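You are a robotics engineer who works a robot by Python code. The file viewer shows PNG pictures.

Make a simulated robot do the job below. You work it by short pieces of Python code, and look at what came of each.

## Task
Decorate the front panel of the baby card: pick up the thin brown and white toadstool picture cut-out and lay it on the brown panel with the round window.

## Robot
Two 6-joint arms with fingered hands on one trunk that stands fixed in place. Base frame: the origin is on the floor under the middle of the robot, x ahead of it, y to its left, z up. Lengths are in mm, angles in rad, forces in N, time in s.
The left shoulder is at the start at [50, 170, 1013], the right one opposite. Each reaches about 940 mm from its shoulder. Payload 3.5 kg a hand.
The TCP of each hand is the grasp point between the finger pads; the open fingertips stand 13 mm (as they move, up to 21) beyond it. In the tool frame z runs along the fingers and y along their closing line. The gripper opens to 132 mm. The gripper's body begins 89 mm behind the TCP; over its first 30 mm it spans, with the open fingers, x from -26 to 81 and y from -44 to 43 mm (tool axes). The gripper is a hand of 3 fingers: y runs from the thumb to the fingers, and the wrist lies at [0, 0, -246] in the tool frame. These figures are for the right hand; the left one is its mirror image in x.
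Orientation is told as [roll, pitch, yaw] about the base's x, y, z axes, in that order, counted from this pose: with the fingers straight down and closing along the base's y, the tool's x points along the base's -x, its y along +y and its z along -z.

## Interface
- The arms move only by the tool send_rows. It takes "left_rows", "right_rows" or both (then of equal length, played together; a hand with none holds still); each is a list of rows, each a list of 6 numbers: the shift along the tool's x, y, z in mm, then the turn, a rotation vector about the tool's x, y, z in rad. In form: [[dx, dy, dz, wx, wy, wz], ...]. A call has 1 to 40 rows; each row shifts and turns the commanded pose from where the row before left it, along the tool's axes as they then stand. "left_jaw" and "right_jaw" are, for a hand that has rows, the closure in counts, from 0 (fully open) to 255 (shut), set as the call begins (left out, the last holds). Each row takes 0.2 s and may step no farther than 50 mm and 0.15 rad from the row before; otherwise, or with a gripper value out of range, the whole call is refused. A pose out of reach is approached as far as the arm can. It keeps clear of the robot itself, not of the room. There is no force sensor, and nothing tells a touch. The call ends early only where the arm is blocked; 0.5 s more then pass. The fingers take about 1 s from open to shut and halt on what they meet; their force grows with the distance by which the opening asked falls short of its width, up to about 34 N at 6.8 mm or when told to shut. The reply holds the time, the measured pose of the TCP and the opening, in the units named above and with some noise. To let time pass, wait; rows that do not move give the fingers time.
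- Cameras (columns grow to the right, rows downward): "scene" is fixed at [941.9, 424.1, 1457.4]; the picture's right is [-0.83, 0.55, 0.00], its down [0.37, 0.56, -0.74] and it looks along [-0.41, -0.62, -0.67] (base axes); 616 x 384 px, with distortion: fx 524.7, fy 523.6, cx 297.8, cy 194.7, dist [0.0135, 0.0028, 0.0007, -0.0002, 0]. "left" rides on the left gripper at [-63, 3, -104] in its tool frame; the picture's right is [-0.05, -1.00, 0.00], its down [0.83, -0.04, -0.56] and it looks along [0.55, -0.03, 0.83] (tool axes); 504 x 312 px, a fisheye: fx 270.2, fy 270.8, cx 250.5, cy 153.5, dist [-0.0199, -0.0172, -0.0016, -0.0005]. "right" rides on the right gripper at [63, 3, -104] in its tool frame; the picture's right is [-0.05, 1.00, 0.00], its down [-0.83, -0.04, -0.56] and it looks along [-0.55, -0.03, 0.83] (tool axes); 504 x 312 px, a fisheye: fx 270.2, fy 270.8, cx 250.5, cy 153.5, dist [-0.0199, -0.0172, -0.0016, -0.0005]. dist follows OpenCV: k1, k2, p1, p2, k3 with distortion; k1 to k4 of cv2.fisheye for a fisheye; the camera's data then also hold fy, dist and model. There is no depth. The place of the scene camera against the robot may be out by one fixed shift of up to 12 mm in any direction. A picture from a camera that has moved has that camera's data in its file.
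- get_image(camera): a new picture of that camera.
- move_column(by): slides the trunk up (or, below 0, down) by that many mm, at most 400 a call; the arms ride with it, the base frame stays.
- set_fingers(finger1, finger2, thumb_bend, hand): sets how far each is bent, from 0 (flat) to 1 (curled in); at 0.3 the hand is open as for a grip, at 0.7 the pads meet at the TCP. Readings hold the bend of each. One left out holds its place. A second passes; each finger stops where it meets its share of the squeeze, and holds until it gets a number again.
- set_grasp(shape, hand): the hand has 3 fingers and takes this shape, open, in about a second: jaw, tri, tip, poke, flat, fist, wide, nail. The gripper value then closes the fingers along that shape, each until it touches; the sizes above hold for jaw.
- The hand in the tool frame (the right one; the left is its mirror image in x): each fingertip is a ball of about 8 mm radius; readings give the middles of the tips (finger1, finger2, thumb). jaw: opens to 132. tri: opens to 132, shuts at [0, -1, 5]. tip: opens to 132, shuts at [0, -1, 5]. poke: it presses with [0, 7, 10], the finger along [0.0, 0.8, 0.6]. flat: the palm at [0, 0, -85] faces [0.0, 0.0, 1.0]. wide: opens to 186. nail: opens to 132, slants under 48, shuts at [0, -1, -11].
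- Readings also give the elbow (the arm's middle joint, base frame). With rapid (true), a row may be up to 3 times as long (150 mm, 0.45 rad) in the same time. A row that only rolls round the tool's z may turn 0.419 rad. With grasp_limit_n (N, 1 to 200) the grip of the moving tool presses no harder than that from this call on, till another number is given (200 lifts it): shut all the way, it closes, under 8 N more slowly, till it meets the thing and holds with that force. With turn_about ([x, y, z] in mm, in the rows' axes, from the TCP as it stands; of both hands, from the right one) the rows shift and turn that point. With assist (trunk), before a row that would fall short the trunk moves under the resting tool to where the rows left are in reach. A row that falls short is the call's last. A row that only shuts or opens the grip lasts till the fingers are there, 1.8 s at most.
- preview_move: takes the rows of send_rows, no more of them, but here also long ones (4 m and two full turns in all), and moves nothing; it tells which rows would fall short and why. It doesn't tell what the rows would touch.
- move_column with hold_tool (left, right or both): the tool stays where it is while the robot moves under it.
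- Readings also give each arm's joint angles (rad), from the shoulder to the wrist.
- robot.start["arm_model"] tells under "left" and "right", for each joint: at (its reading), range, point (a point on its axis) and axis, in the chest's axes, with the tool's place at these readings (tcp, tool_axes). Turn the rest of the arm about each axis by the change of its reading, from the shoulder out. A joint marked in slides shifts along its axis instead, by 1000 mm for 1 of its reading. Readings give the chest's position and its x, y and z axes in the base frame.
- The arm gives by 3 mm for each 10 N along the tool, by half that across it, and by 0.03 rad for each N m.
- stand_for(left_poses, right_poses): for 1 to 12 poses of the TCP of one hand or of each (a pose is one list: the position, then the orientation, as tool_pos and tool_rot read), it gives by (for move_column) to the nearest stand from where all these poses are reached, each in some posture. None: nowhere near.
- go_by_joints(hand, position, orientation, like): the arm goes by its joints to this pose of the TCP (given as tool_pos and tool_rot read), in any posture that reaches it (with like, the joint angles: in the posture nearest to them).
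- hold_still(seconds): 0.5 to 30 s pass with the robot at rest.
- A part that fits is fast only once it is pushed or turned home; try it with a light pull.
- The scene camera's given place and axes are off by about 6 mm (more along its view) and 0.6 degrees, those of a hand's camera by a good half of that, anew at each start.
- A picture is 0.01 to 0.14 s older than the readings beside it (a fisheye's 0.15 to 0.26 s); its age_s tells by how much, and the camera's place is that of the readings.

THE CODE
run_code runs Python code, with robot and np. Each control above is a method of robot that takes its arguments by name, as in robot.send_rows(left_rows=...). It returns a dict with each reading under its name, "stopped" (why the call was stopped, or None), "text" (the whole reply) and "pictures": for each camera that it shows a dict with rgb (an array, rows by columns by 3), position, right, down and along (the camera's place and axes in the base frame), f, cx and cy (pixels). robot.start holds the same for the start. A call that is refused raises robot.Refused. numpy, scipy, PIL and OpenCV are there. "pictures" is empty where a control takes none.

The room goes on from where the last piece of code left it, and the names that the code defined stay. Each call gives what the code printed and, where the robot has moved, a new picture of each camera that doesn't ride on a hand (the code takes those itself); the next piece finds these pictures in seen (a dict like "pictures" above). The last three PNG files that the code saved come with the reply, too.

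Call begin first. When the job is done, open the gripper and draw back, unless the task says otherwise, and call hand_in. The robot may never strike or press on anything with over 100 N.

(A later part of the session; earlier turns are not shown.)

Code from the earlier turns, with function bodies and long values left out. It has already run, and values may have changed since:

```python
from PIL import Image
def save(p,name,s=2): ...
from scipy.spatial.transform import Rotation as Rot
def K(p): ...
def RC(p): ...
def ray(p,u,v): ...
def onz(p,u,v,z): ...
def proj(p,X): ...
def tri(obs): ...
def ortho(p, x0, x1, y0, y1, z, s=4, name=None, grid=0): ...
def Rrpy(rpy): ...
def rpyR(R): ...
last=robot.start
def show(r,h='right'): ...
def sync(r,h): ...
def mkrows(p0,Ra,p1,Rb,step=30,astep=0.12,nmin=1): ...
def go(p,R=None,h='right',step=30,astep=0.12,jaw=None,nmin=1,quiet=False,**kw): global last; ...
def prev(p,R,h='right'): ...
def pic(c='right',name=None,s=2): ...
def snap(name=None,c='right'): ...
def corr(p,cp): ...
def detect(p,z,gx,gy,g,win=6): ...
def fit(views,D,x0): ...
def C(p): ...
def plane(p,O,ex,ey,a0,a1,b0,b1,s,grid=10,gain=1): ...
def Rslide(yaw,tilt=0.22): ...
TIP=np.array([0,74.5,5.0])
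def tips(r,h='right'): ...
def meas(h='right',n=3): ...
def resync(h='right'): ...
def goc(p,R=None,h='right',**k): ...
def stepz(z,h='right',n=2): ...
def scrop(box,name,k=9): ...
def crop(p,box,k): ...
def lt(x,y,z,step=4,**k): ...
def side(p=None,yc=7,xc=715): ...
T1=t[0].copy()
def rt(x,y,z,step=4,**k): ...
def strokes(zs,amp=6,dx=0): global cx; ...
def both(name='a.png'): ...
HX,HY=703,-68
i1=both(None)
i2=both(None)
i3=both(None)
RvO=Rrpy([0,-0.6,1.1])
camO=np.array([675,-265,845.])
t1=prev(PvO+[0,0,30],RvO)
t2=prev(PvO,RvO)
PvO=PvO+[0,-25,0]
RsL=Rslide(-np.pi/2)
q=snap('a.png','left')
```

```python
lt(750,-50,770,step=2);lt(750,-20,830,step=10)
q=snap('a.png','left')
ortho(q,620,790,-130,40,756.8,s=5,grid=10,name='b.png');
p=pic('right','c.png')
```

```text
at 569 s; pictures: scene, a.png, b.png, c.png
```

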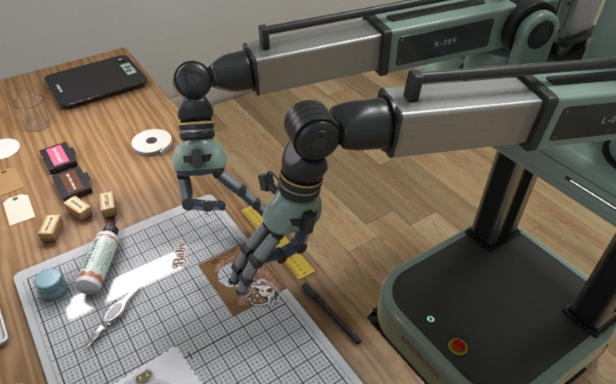

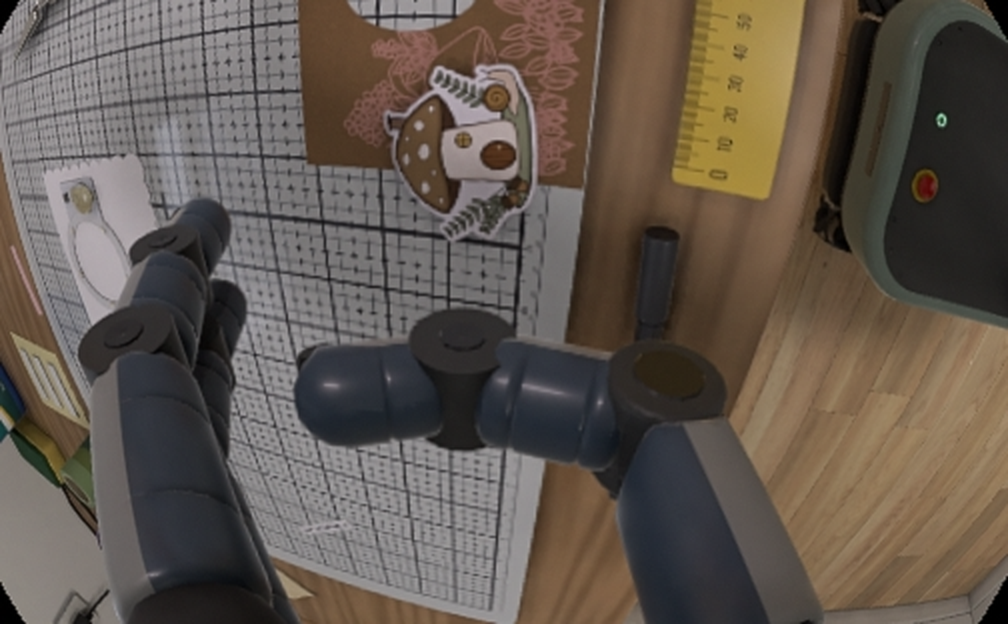

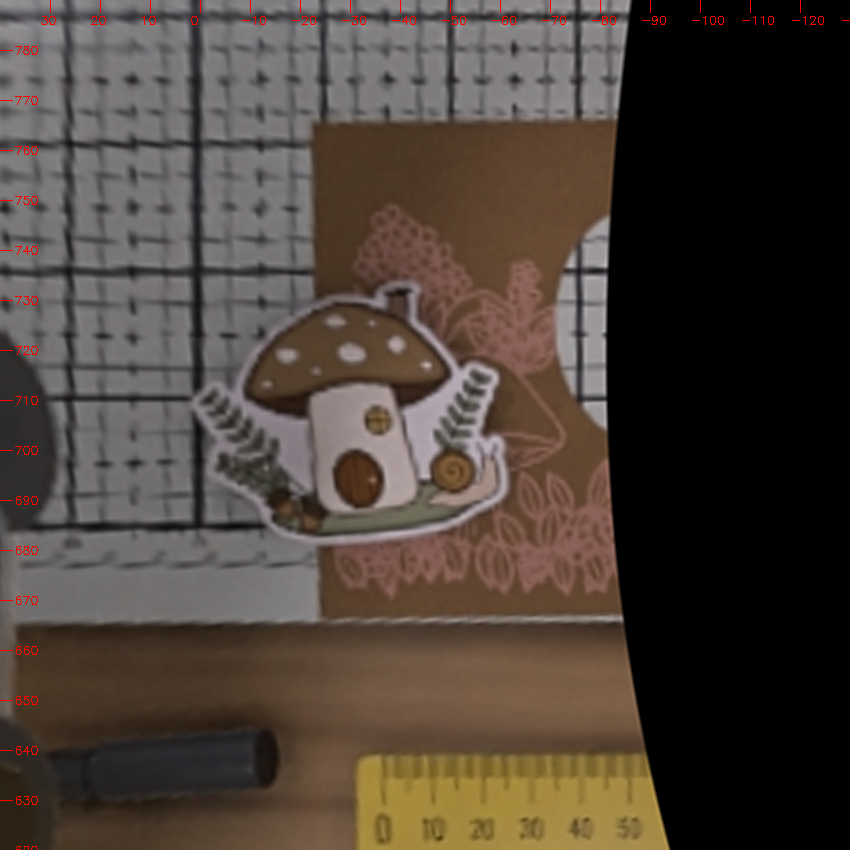

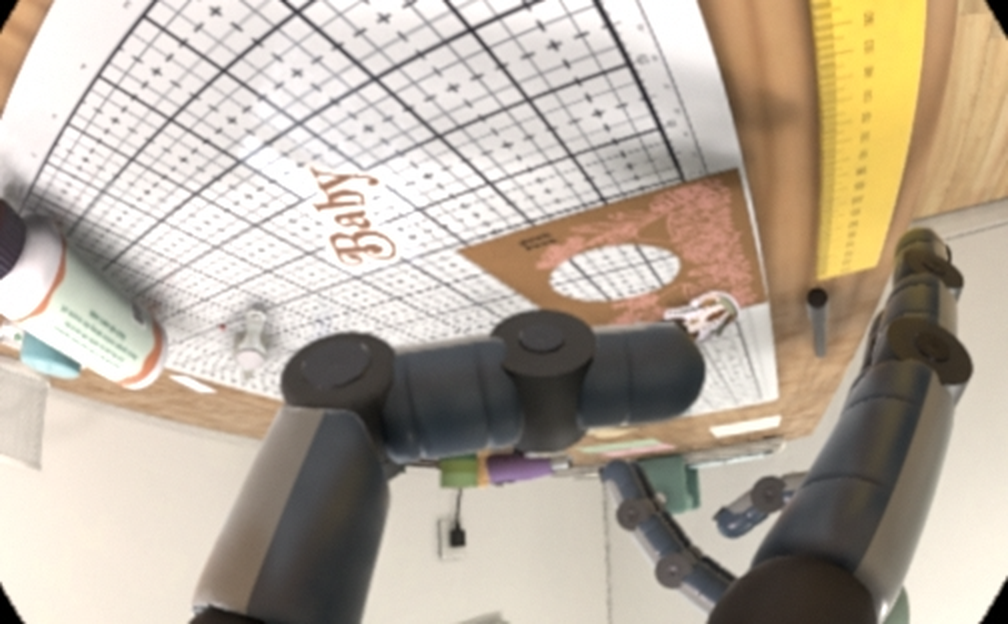

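```python
Rv=Rot.from_euler('y',-0.1).as_matrix()@Rrpy([0,-0.6,1.03])
HX,HY=684,-135
t1=prev(np.array([HX,HY,805])-Rv@T1,Rv);t2=prev(np.array([HX,HY,759])-Rv@T1,Rv);print(t1,t2)
assert 'every row' in t1 and 'every row' in t2
rt(HX,HY,805,step=15)
goc(np.array([HX,HY,772])-Rv@T1,Rv,step=8)
RsL=Rslide(-np.pi/2+0.09)
lt(706.5,-33,810,step=15)
goc(np.array([706.5,-33,778])-RsL@TIP,RsL,'left',step=8)
SX,SY=703,-45
def side(p=None):
    if p is None:p=pic('right')
    return plane(C(p),np.array([SX,SY,756.5]),np.array([-1.,0,0]),np.array([0,0,-1.]),-45,45,-45,15,8)
both('a.png');
```

```text
every row is in reach
right fingertips at the last pose, as now bent (base frame): [[681.0, -134.0, 806.0], [690.0, -117.0, 820.0], [744.0, -173.0, 834.0]] every row is in reach
right fingertips at the last pose, as now bent (base frame): [[681.0, -134.0, 760.0], [690.0, -117.0, 774.0], [744.0, -173.0, 788.0]]
at [ 780.7 -174.7  776.1] [-0.106 -0.643  1.092] tips [[681.9, -137.2, 771.9], [691.6, -119.6, 786.2], [744.7, -176.0, 798.5]] w 63.5
at [633.4 -41.3 766.3] [ 0.216  0.    -1.478] tips [[707.1, -45.7, 777.3], [706.0, -22.7, 778.0], [653.6, -39.5, 807.1]] w 48.2
at 582 s; pictures: scene, a.png
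```

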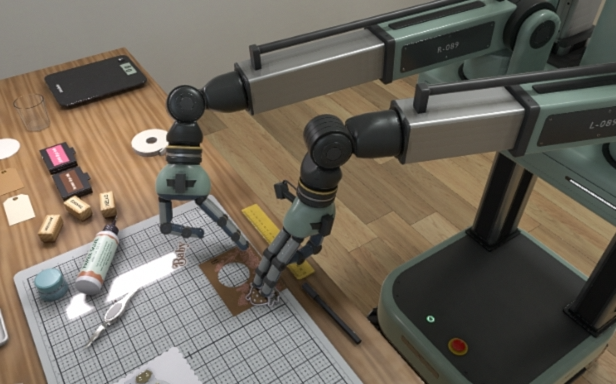

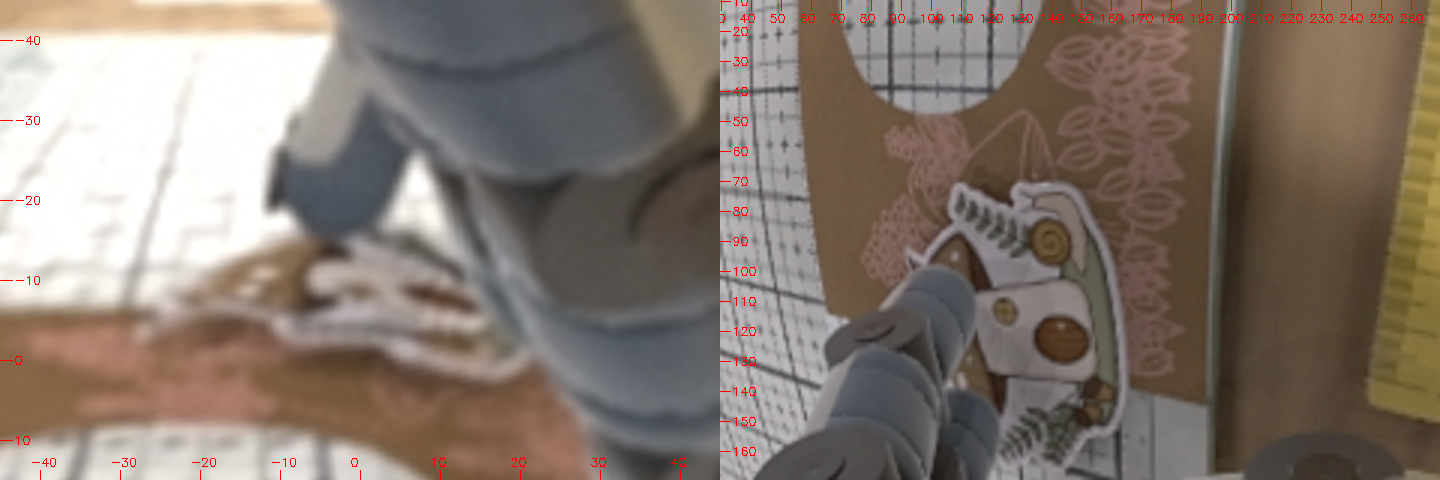

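```python
rt(HX,HY,764,step=2);rt(HX,HY,759.5,step=1)
lt(706.5,-33,771,step=2);lt(706.5,-33,767,step=1)
RsL=Rslide(-np.pi/2)
lt(700.5,-58,766.5,step=1.5,astep=0.015)
SX,SY=698,-58
i1=both(None)
lt(700.5,-58,780,step=2)
i2=both(None)
Image.fromarray(np.vstack([i1,i2])).save('a.png')
lt(735,-30,830,step=10)
q=snap(None,'left')
ortho(q,620,790,-130,40,756.8,s=5,grid=10,name='b.png');
```

```text
at 596 s; pictures: scene, a.png, b.png
```

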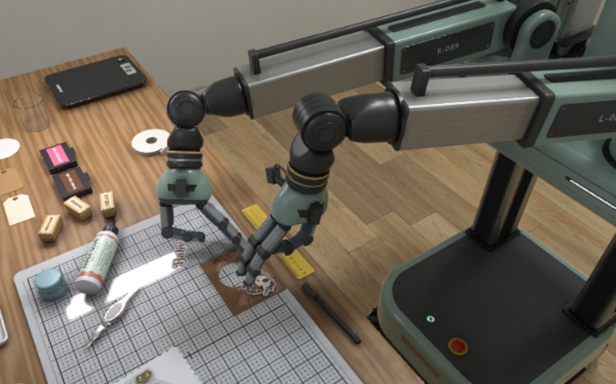

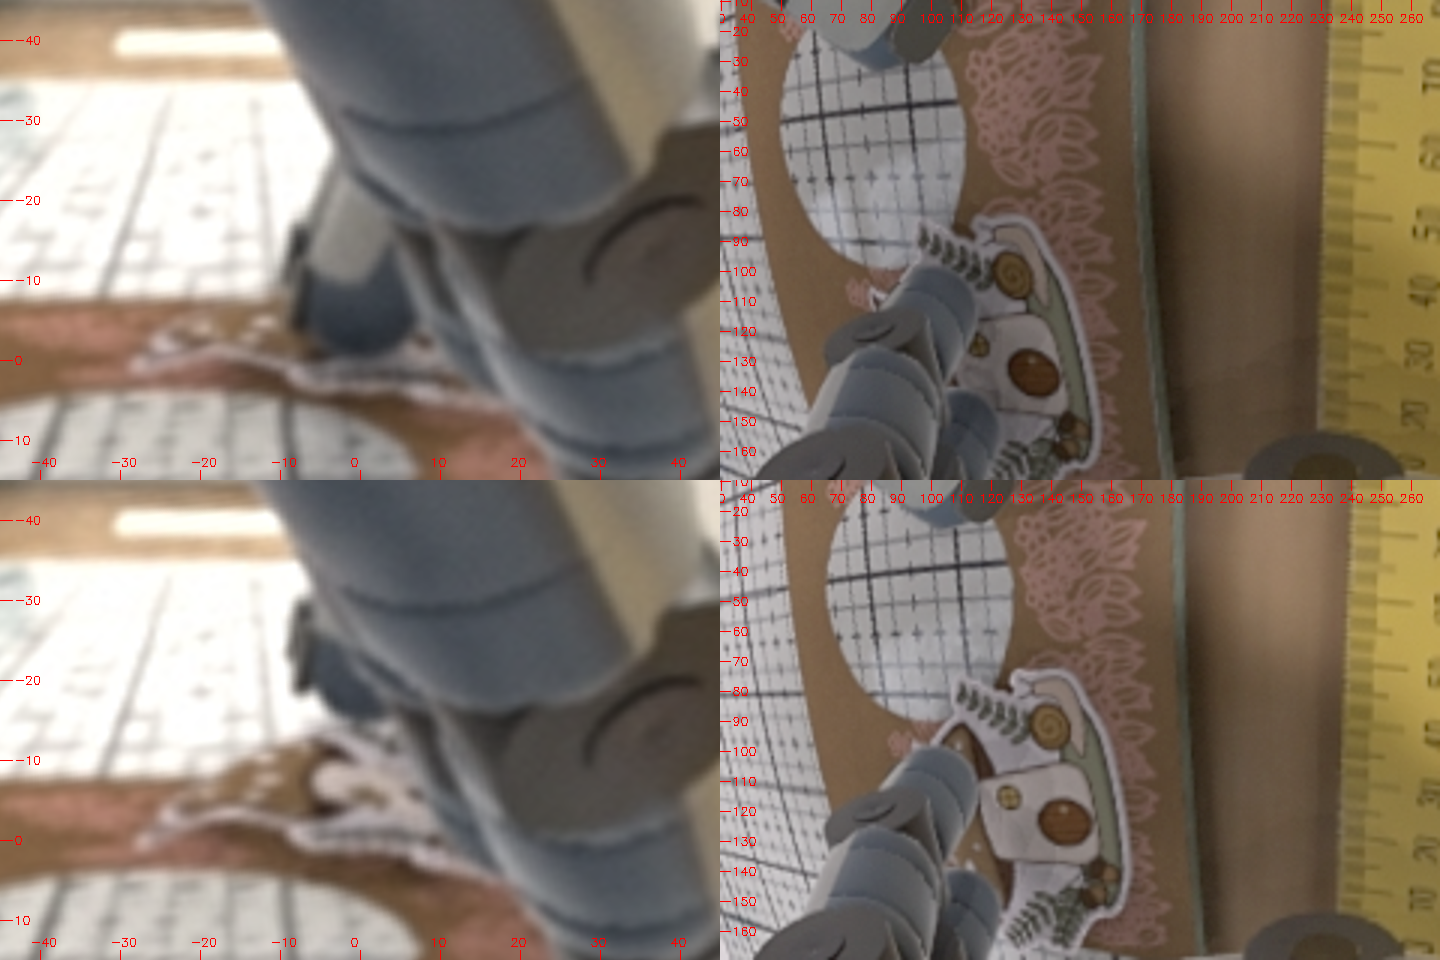

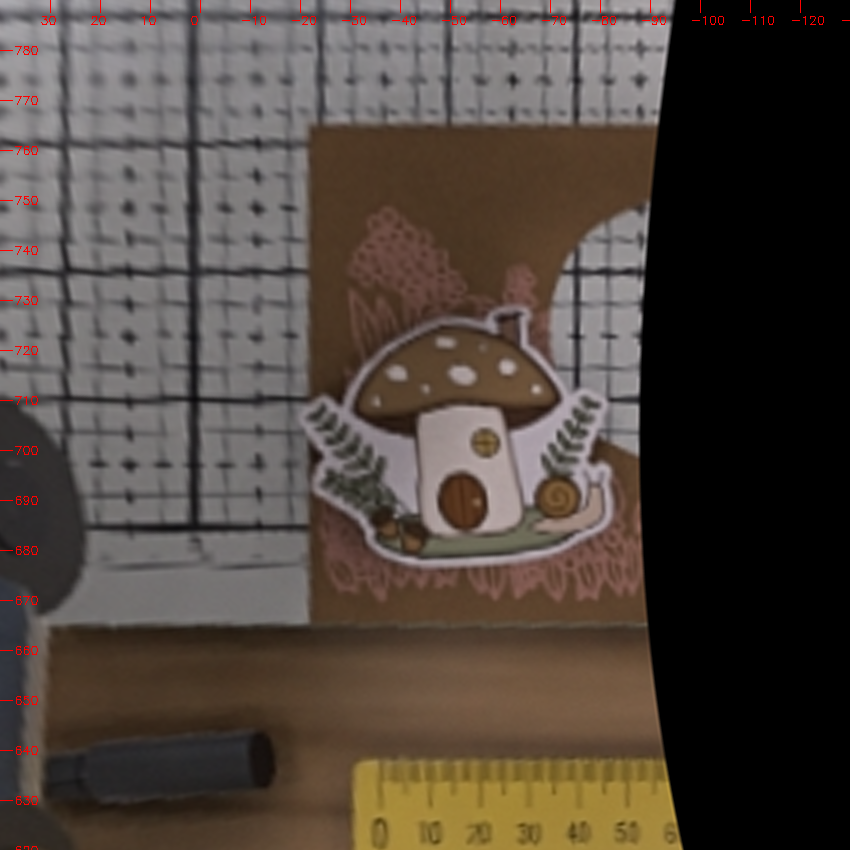

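```python
rt(HX,HY,768,step=2);rt(HX,HY,810,step=8)
go(PvO+[0,0,25],RvO,step=15,quiet=True);go(PvO,RvO,step=10,quiet=True)
r=robot.set_fingers(thumb_bend=0.0,hand='right');robot.hold_still(seconds=2.5)
lt(711,-54,800,step=10)
goc(np.array([711,-54,778])-RsL@TIP,RsL,'left',step=8)
lt(711,-54,771,step=2);lt(711,-54,765.5,step=1)
lt(700,-58,765.5,step=2)
SX,SY=680,-58
i1=both(None)
lt(685,-58,765.5,step=2)
i2=both(None)
Image.fromarray(np.vstack([i1,i2])).save('a.png');pic('right','b.png');
```

```text
at [636.5 -54.2 766.4] [ 0.218 -0.003 -1.568] tips [[709.4, -65.2, 777.6], [710.4, -42.2, 778.2], [656.6, -54.1, 807.2]] w 48.2
at 619 s; pictures: scene, a.png, b.png
```

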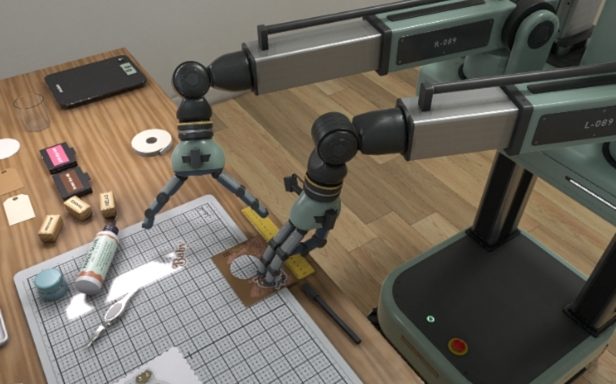

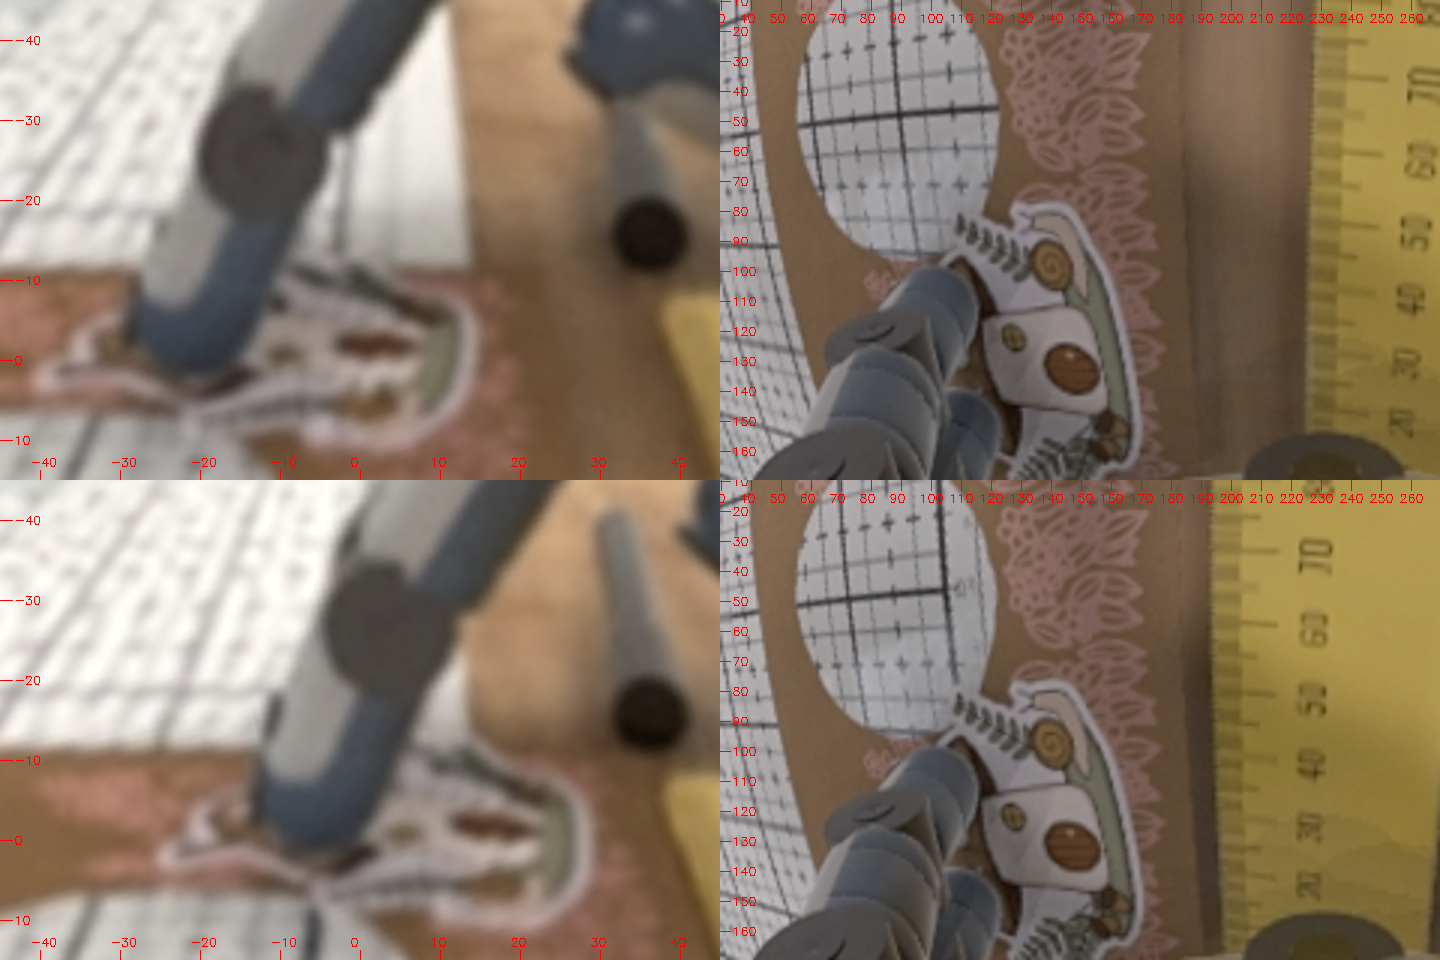

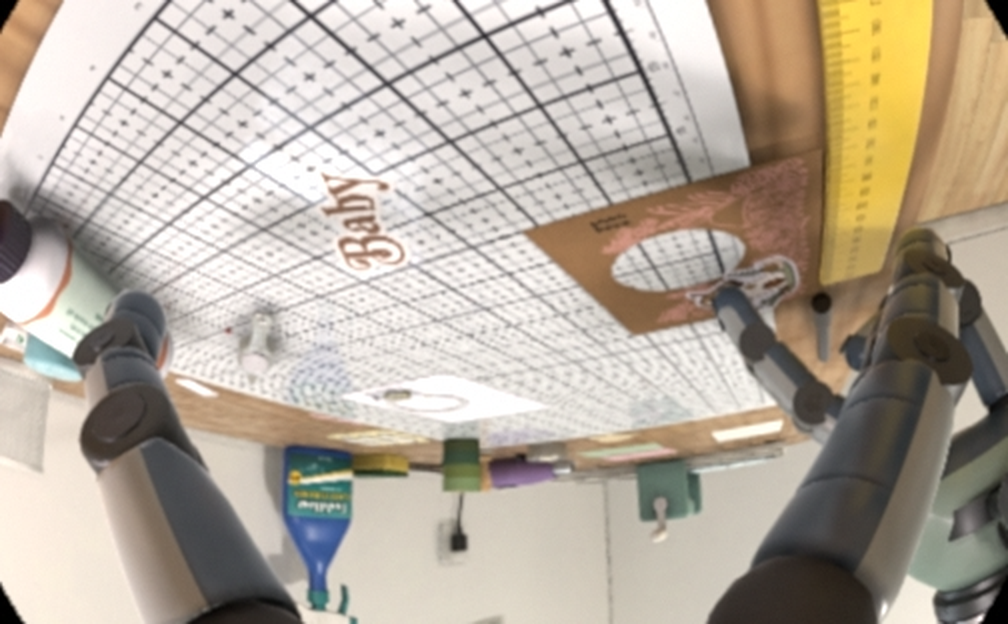

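```python
lt(668,-58,765.5,step=1.5)
SX,SY=660,-58
i1=both(None)
lt(668,-58,778,step=1.5)
lt(657,-58,778,step=3)
i2=both(None)
Image.fromarray(np.vstack([i1,i2])).save('a.png');pic('right','b.png');show(last,'left')
```

```text
t 625.8 stop None pos [582.3, -58.9, 767.6] rot [0.219, -0.004, -1.569] w 48.2 bend [0.3, 0.3, 1.0] tips [[-11.2, 73.6, 4.9], [11.8, 74.8, 4.4], [-0.1, 28.5, -35.5]]
at 626 s; pictures: scene, a.png, b.png
```

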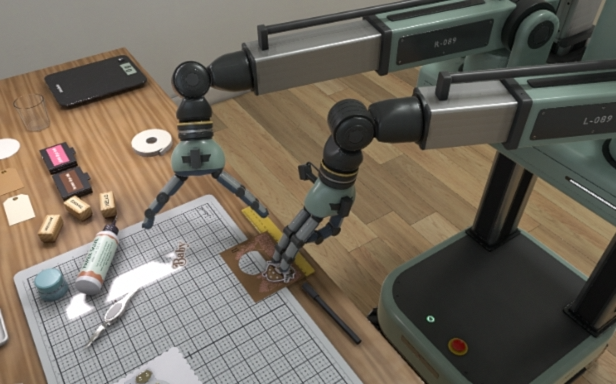

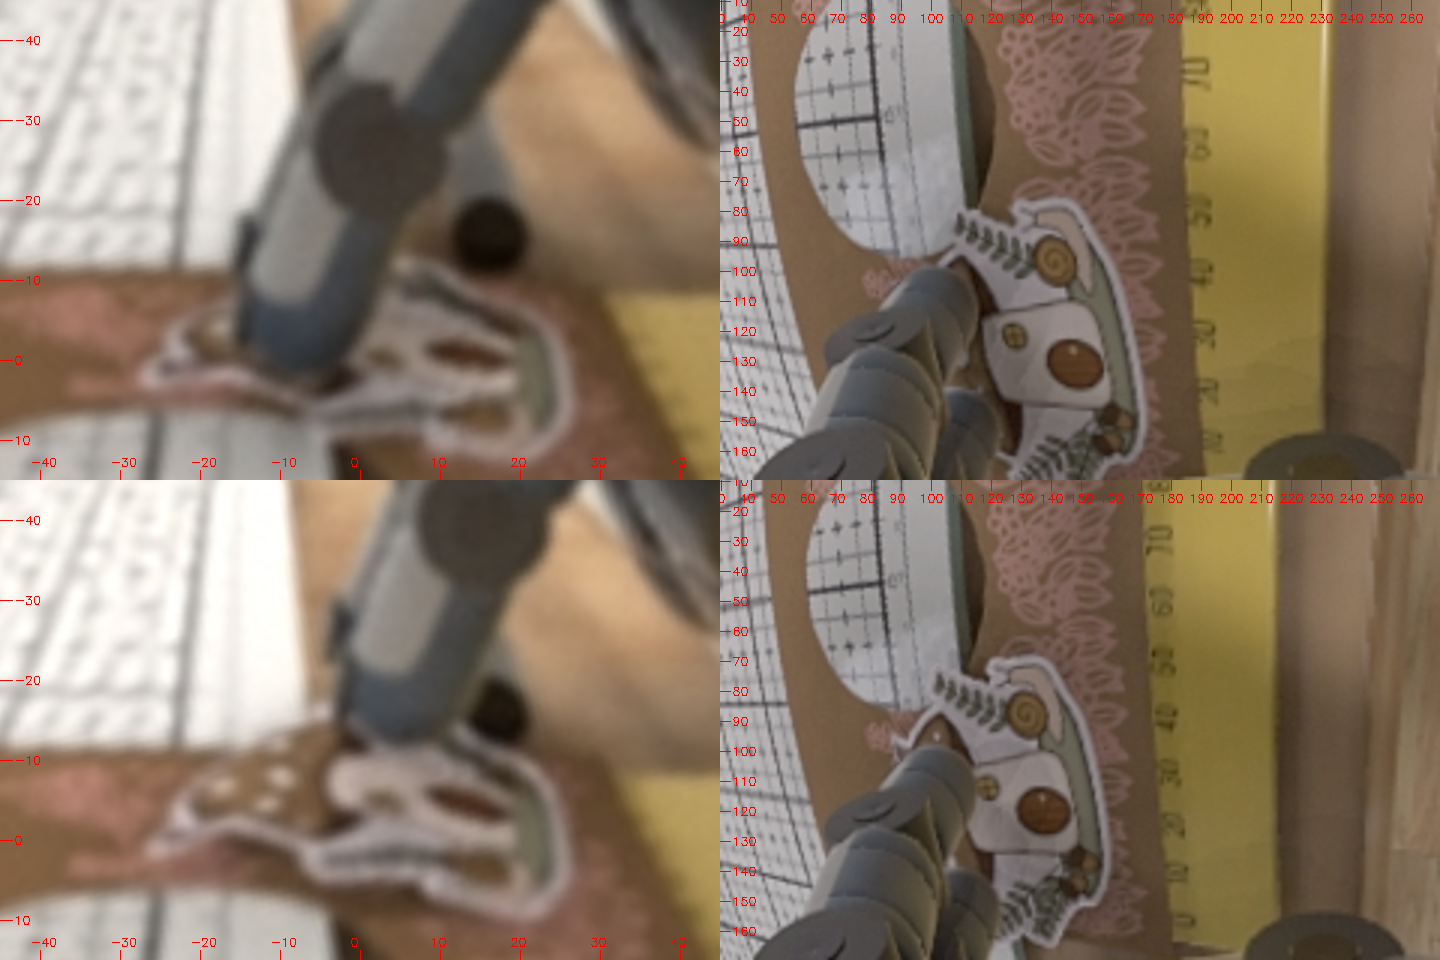

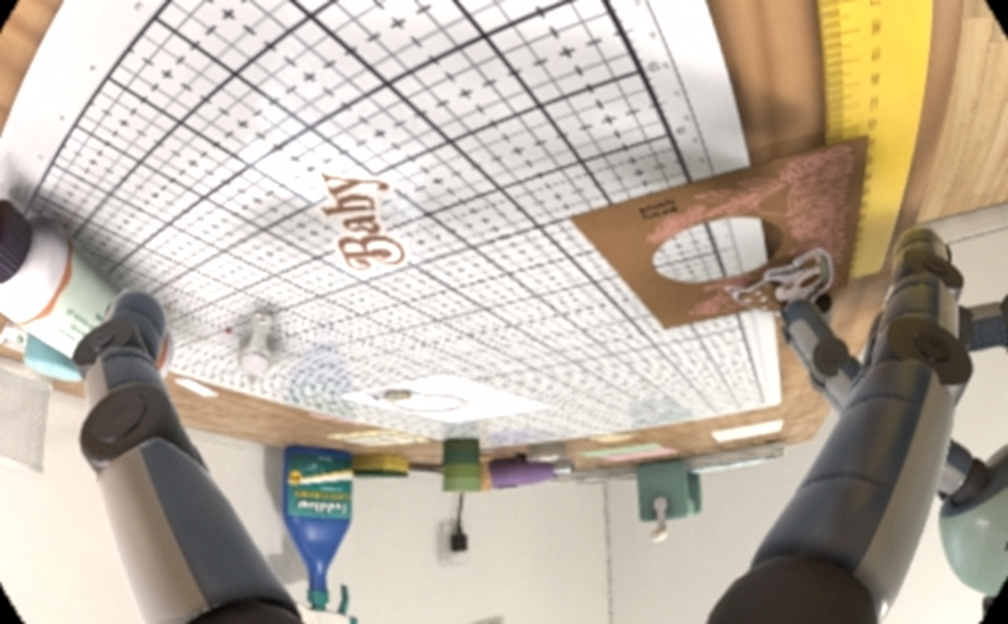

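```python
def both2():
    robot.hold_still(seconds=0.5)
    p=pic('right')
    A=plane(C(p),np.array([SX,SY,756.5]),np.array([-1.,0,0]),np.array([0,0,-1.]),-90,70,-30,40,8.5)
    return A[:470]
lt(657,-58,770,step=2)
ims=[]
for z in [763,760.5,758.5]:
    lt(657,-58,z,step=1);ims.append(both2());show(last,'left')
Image.fromarray(np.vstack(ims)).save('a.png');pic('right','b.png');
```

```text
t 629.2 stop None pos [583.1, -59.8, 752.9] rot [0.219, -0.002, -1.567] w 48.2 bend [0.3, 0.3, 1.0] tips [[-11.2, 73.6, 4.9], [11.8, 74.8, 4.4], [-0.1, 28.5, -35.5]]
t 630.5 stop None pos [581.5, -59.8, 751.6] rot [0.221, -0.002, -1.568] w 48.0 bend [0.29, 0.29, 1.0] tips [[-11.4, 75.2, 4.9], [11.8, 74.8, 4.4], [-0.1, 28.5, -35.5]]
t 631.6 stop None pos [581.4, -59.2, 748.4] rot [0.227, -0.002, -1.568] w 48.2 bend [0.29, 0.28, 1.0] tips [[-11.8, 75.0, 4.1], [12.7, 75.7, 3.8], [-0.1, 28.5, -35.5]]
at 632 s; pictures: scene, a.png, b.png
```

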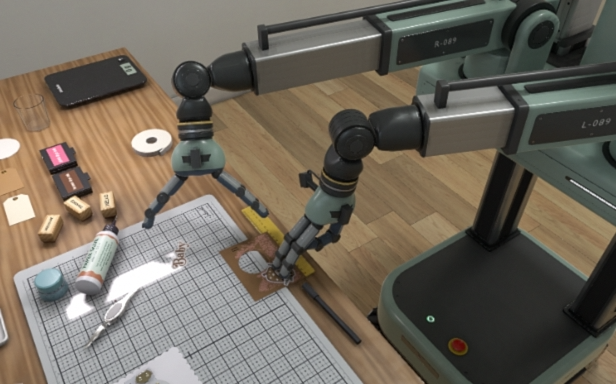

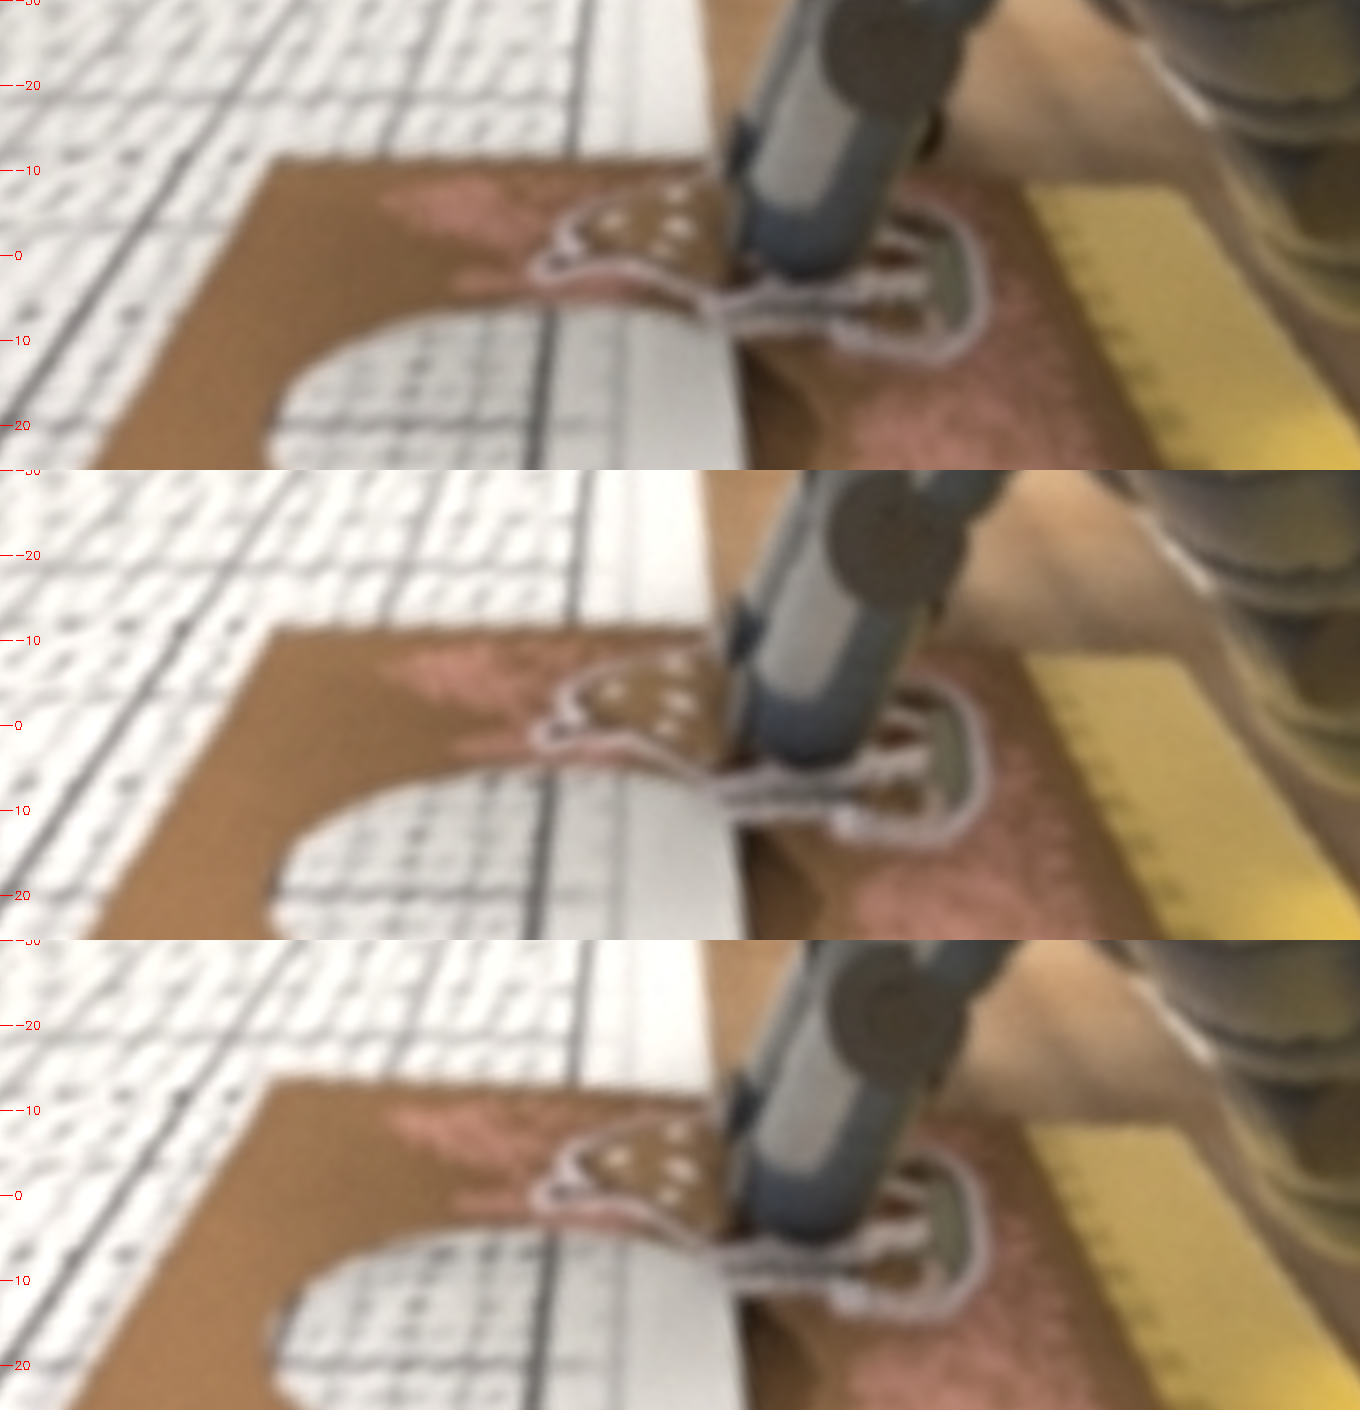

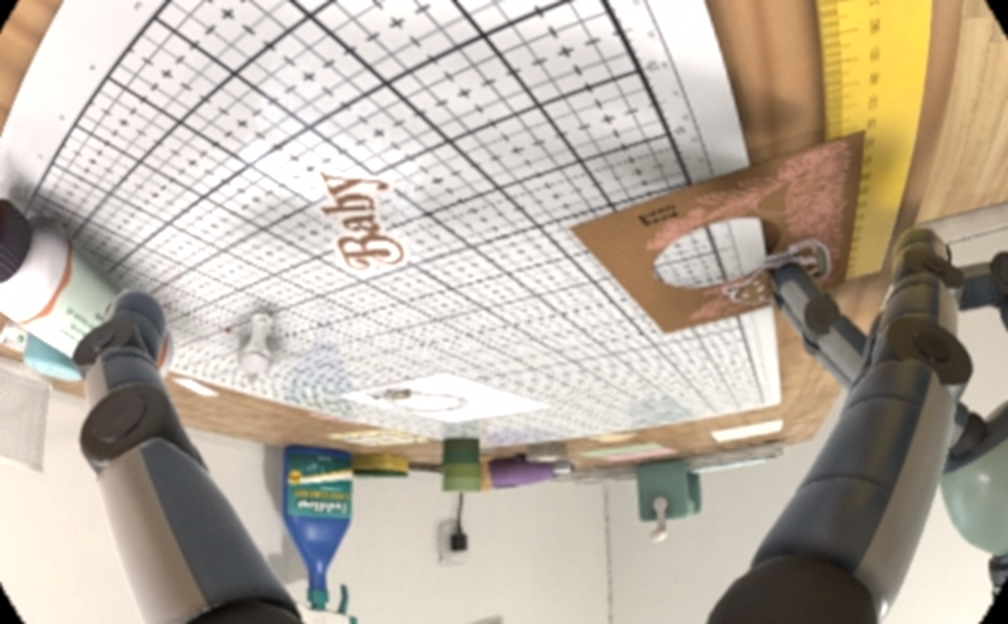

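```python
lt(657,-58,780,step=1.5);lt(657,-58,795,step=5)
i1=both2()
Image.fromarray(i1).save('a.png');pic('right','b.png');
```

```text
at 637 s; pictures: scene, a.png, b.png
```

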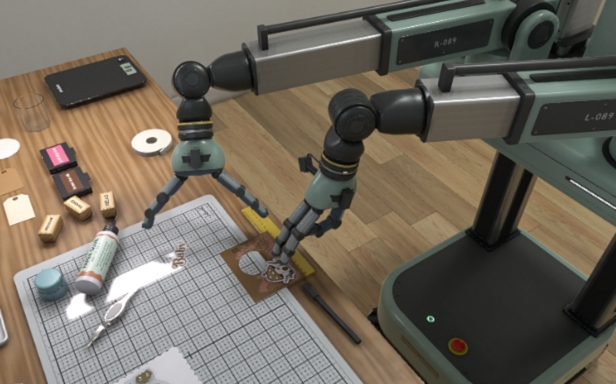

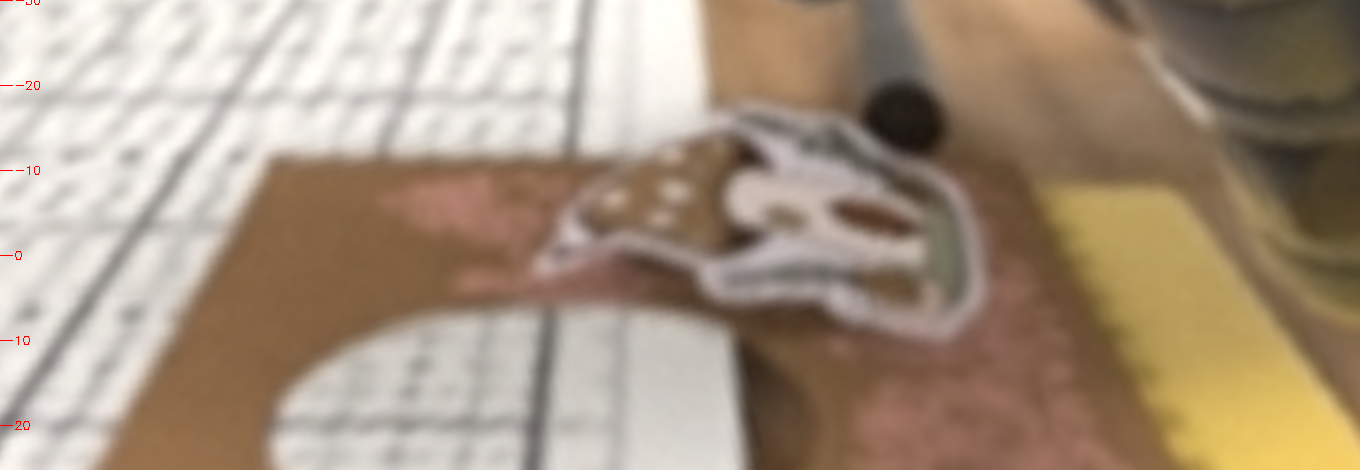

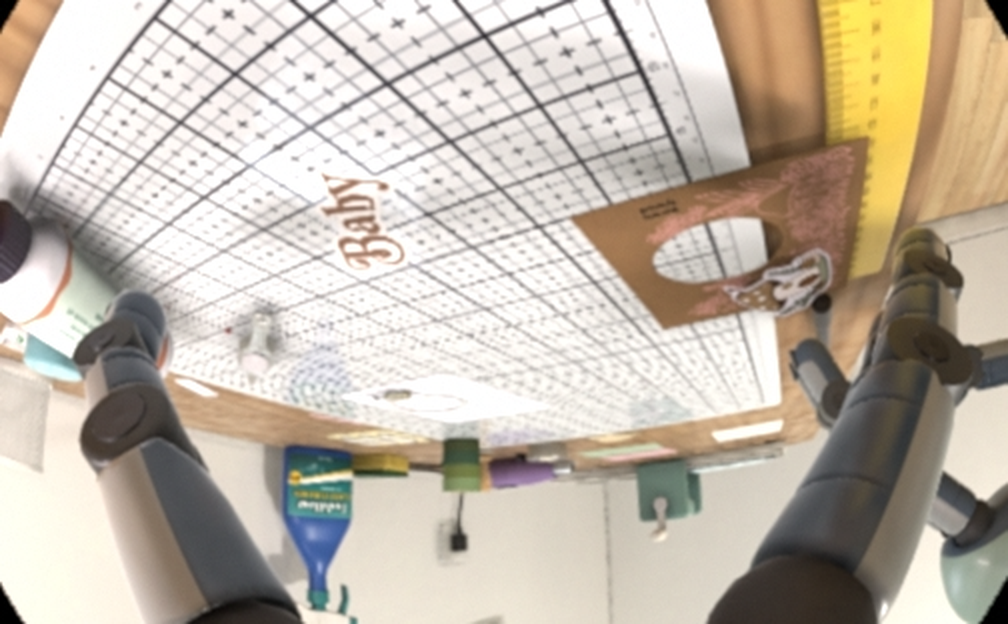

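```python
lt(657,-58,770,step=3);lt(657,-58,758.5,step=1.5)
ims=[]
for z in [757,755.5]:
    lt(657,-58,z,step=1);ims.append(both2());show(last,'left')
pic('right','b.png')
lt(657,-58,780,step=1.5);lt(657,-58,795,step=5)
ims.append(both2())
Image.fromarray(np.vstack(ims)).save('a.png');
```

```text
t 642.3 stop None pos [582.0, -58.8, 748.5] rot [0.23, -0.002, -1.57] w 48.0 bend [0.29, 0.29, 1.0] tips [[-11.7, 74.5, 5.8], [12.6, 76.5, 4.1], [-0.1, 28.5, -35.5]]
t 643.4 stop None pos [581.9, -58.4, 747.6] rot [0.233, -0.004, -1.568] w 48.5 bend [0.28, 0.28, 1.0] tips [[-12.1, 75.2, 4.2], [12.6, 76.5, 4.1], [-0.1, 28.5, -35.5]]
at 649 s; pictures: scene, b.png, a.png
```

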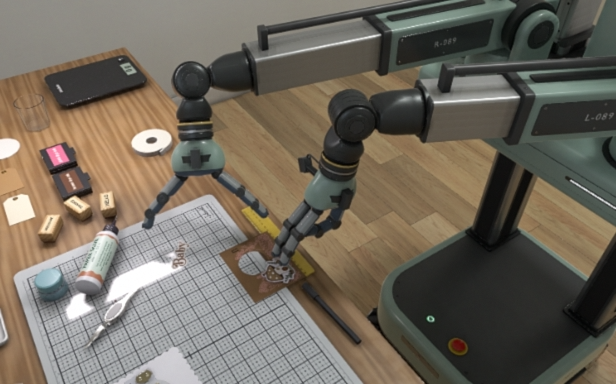

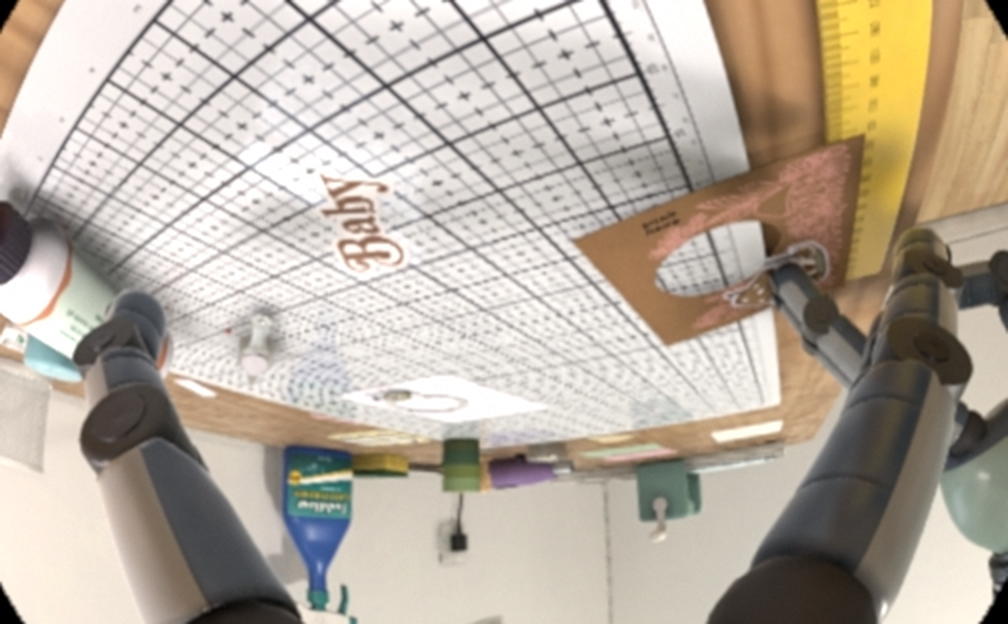

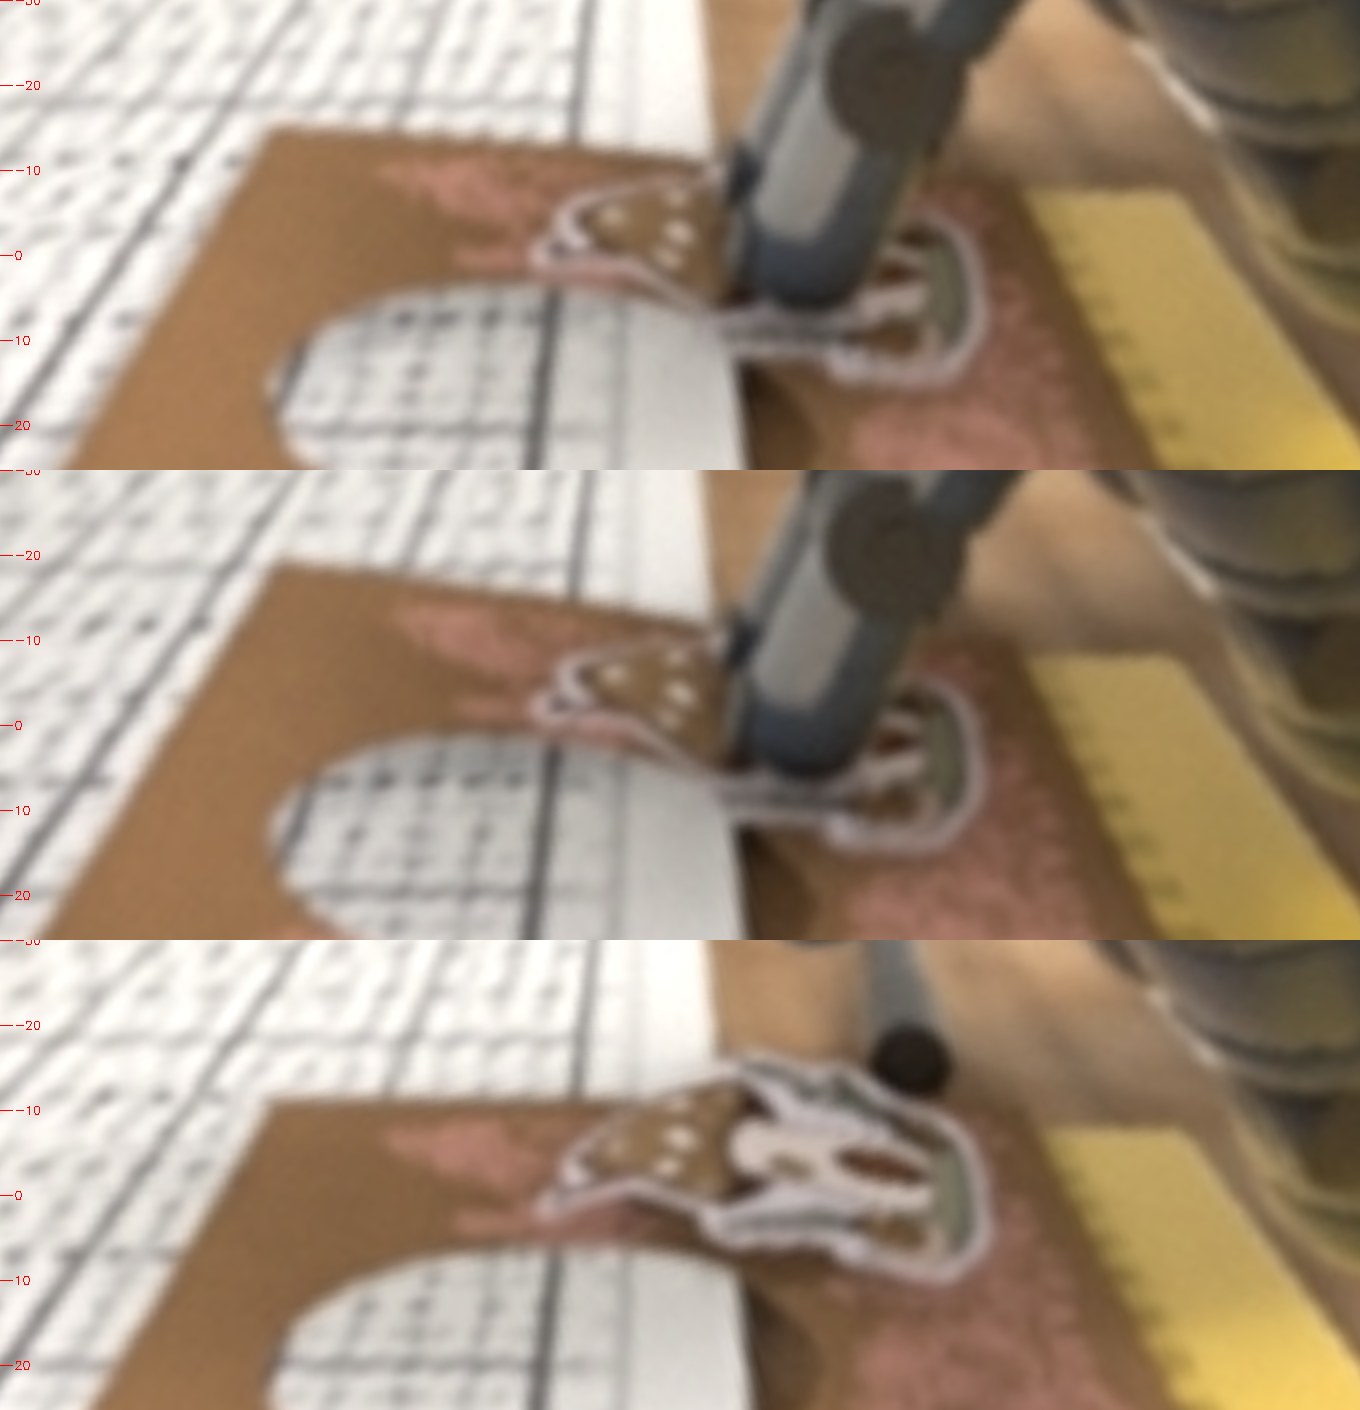

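```python
lt(680,-58,790,step=6);lt(680,-58,772,step=3);lt(680,-58,763,step=1)
ims=[both2()]
lt(664,-58,763,step=1.2)
ims.append(both2())
lt(664,-58,780,step=1.5);lt(657,-58,785,step=3)
ims.append(both2())
Image.fromarray(np.vstack(ims)).save('a.png');pic('right','b.png');pic('left','c.png');
```

```text
at 662 s; pictures: scene, a.png, b.png, c.png
```

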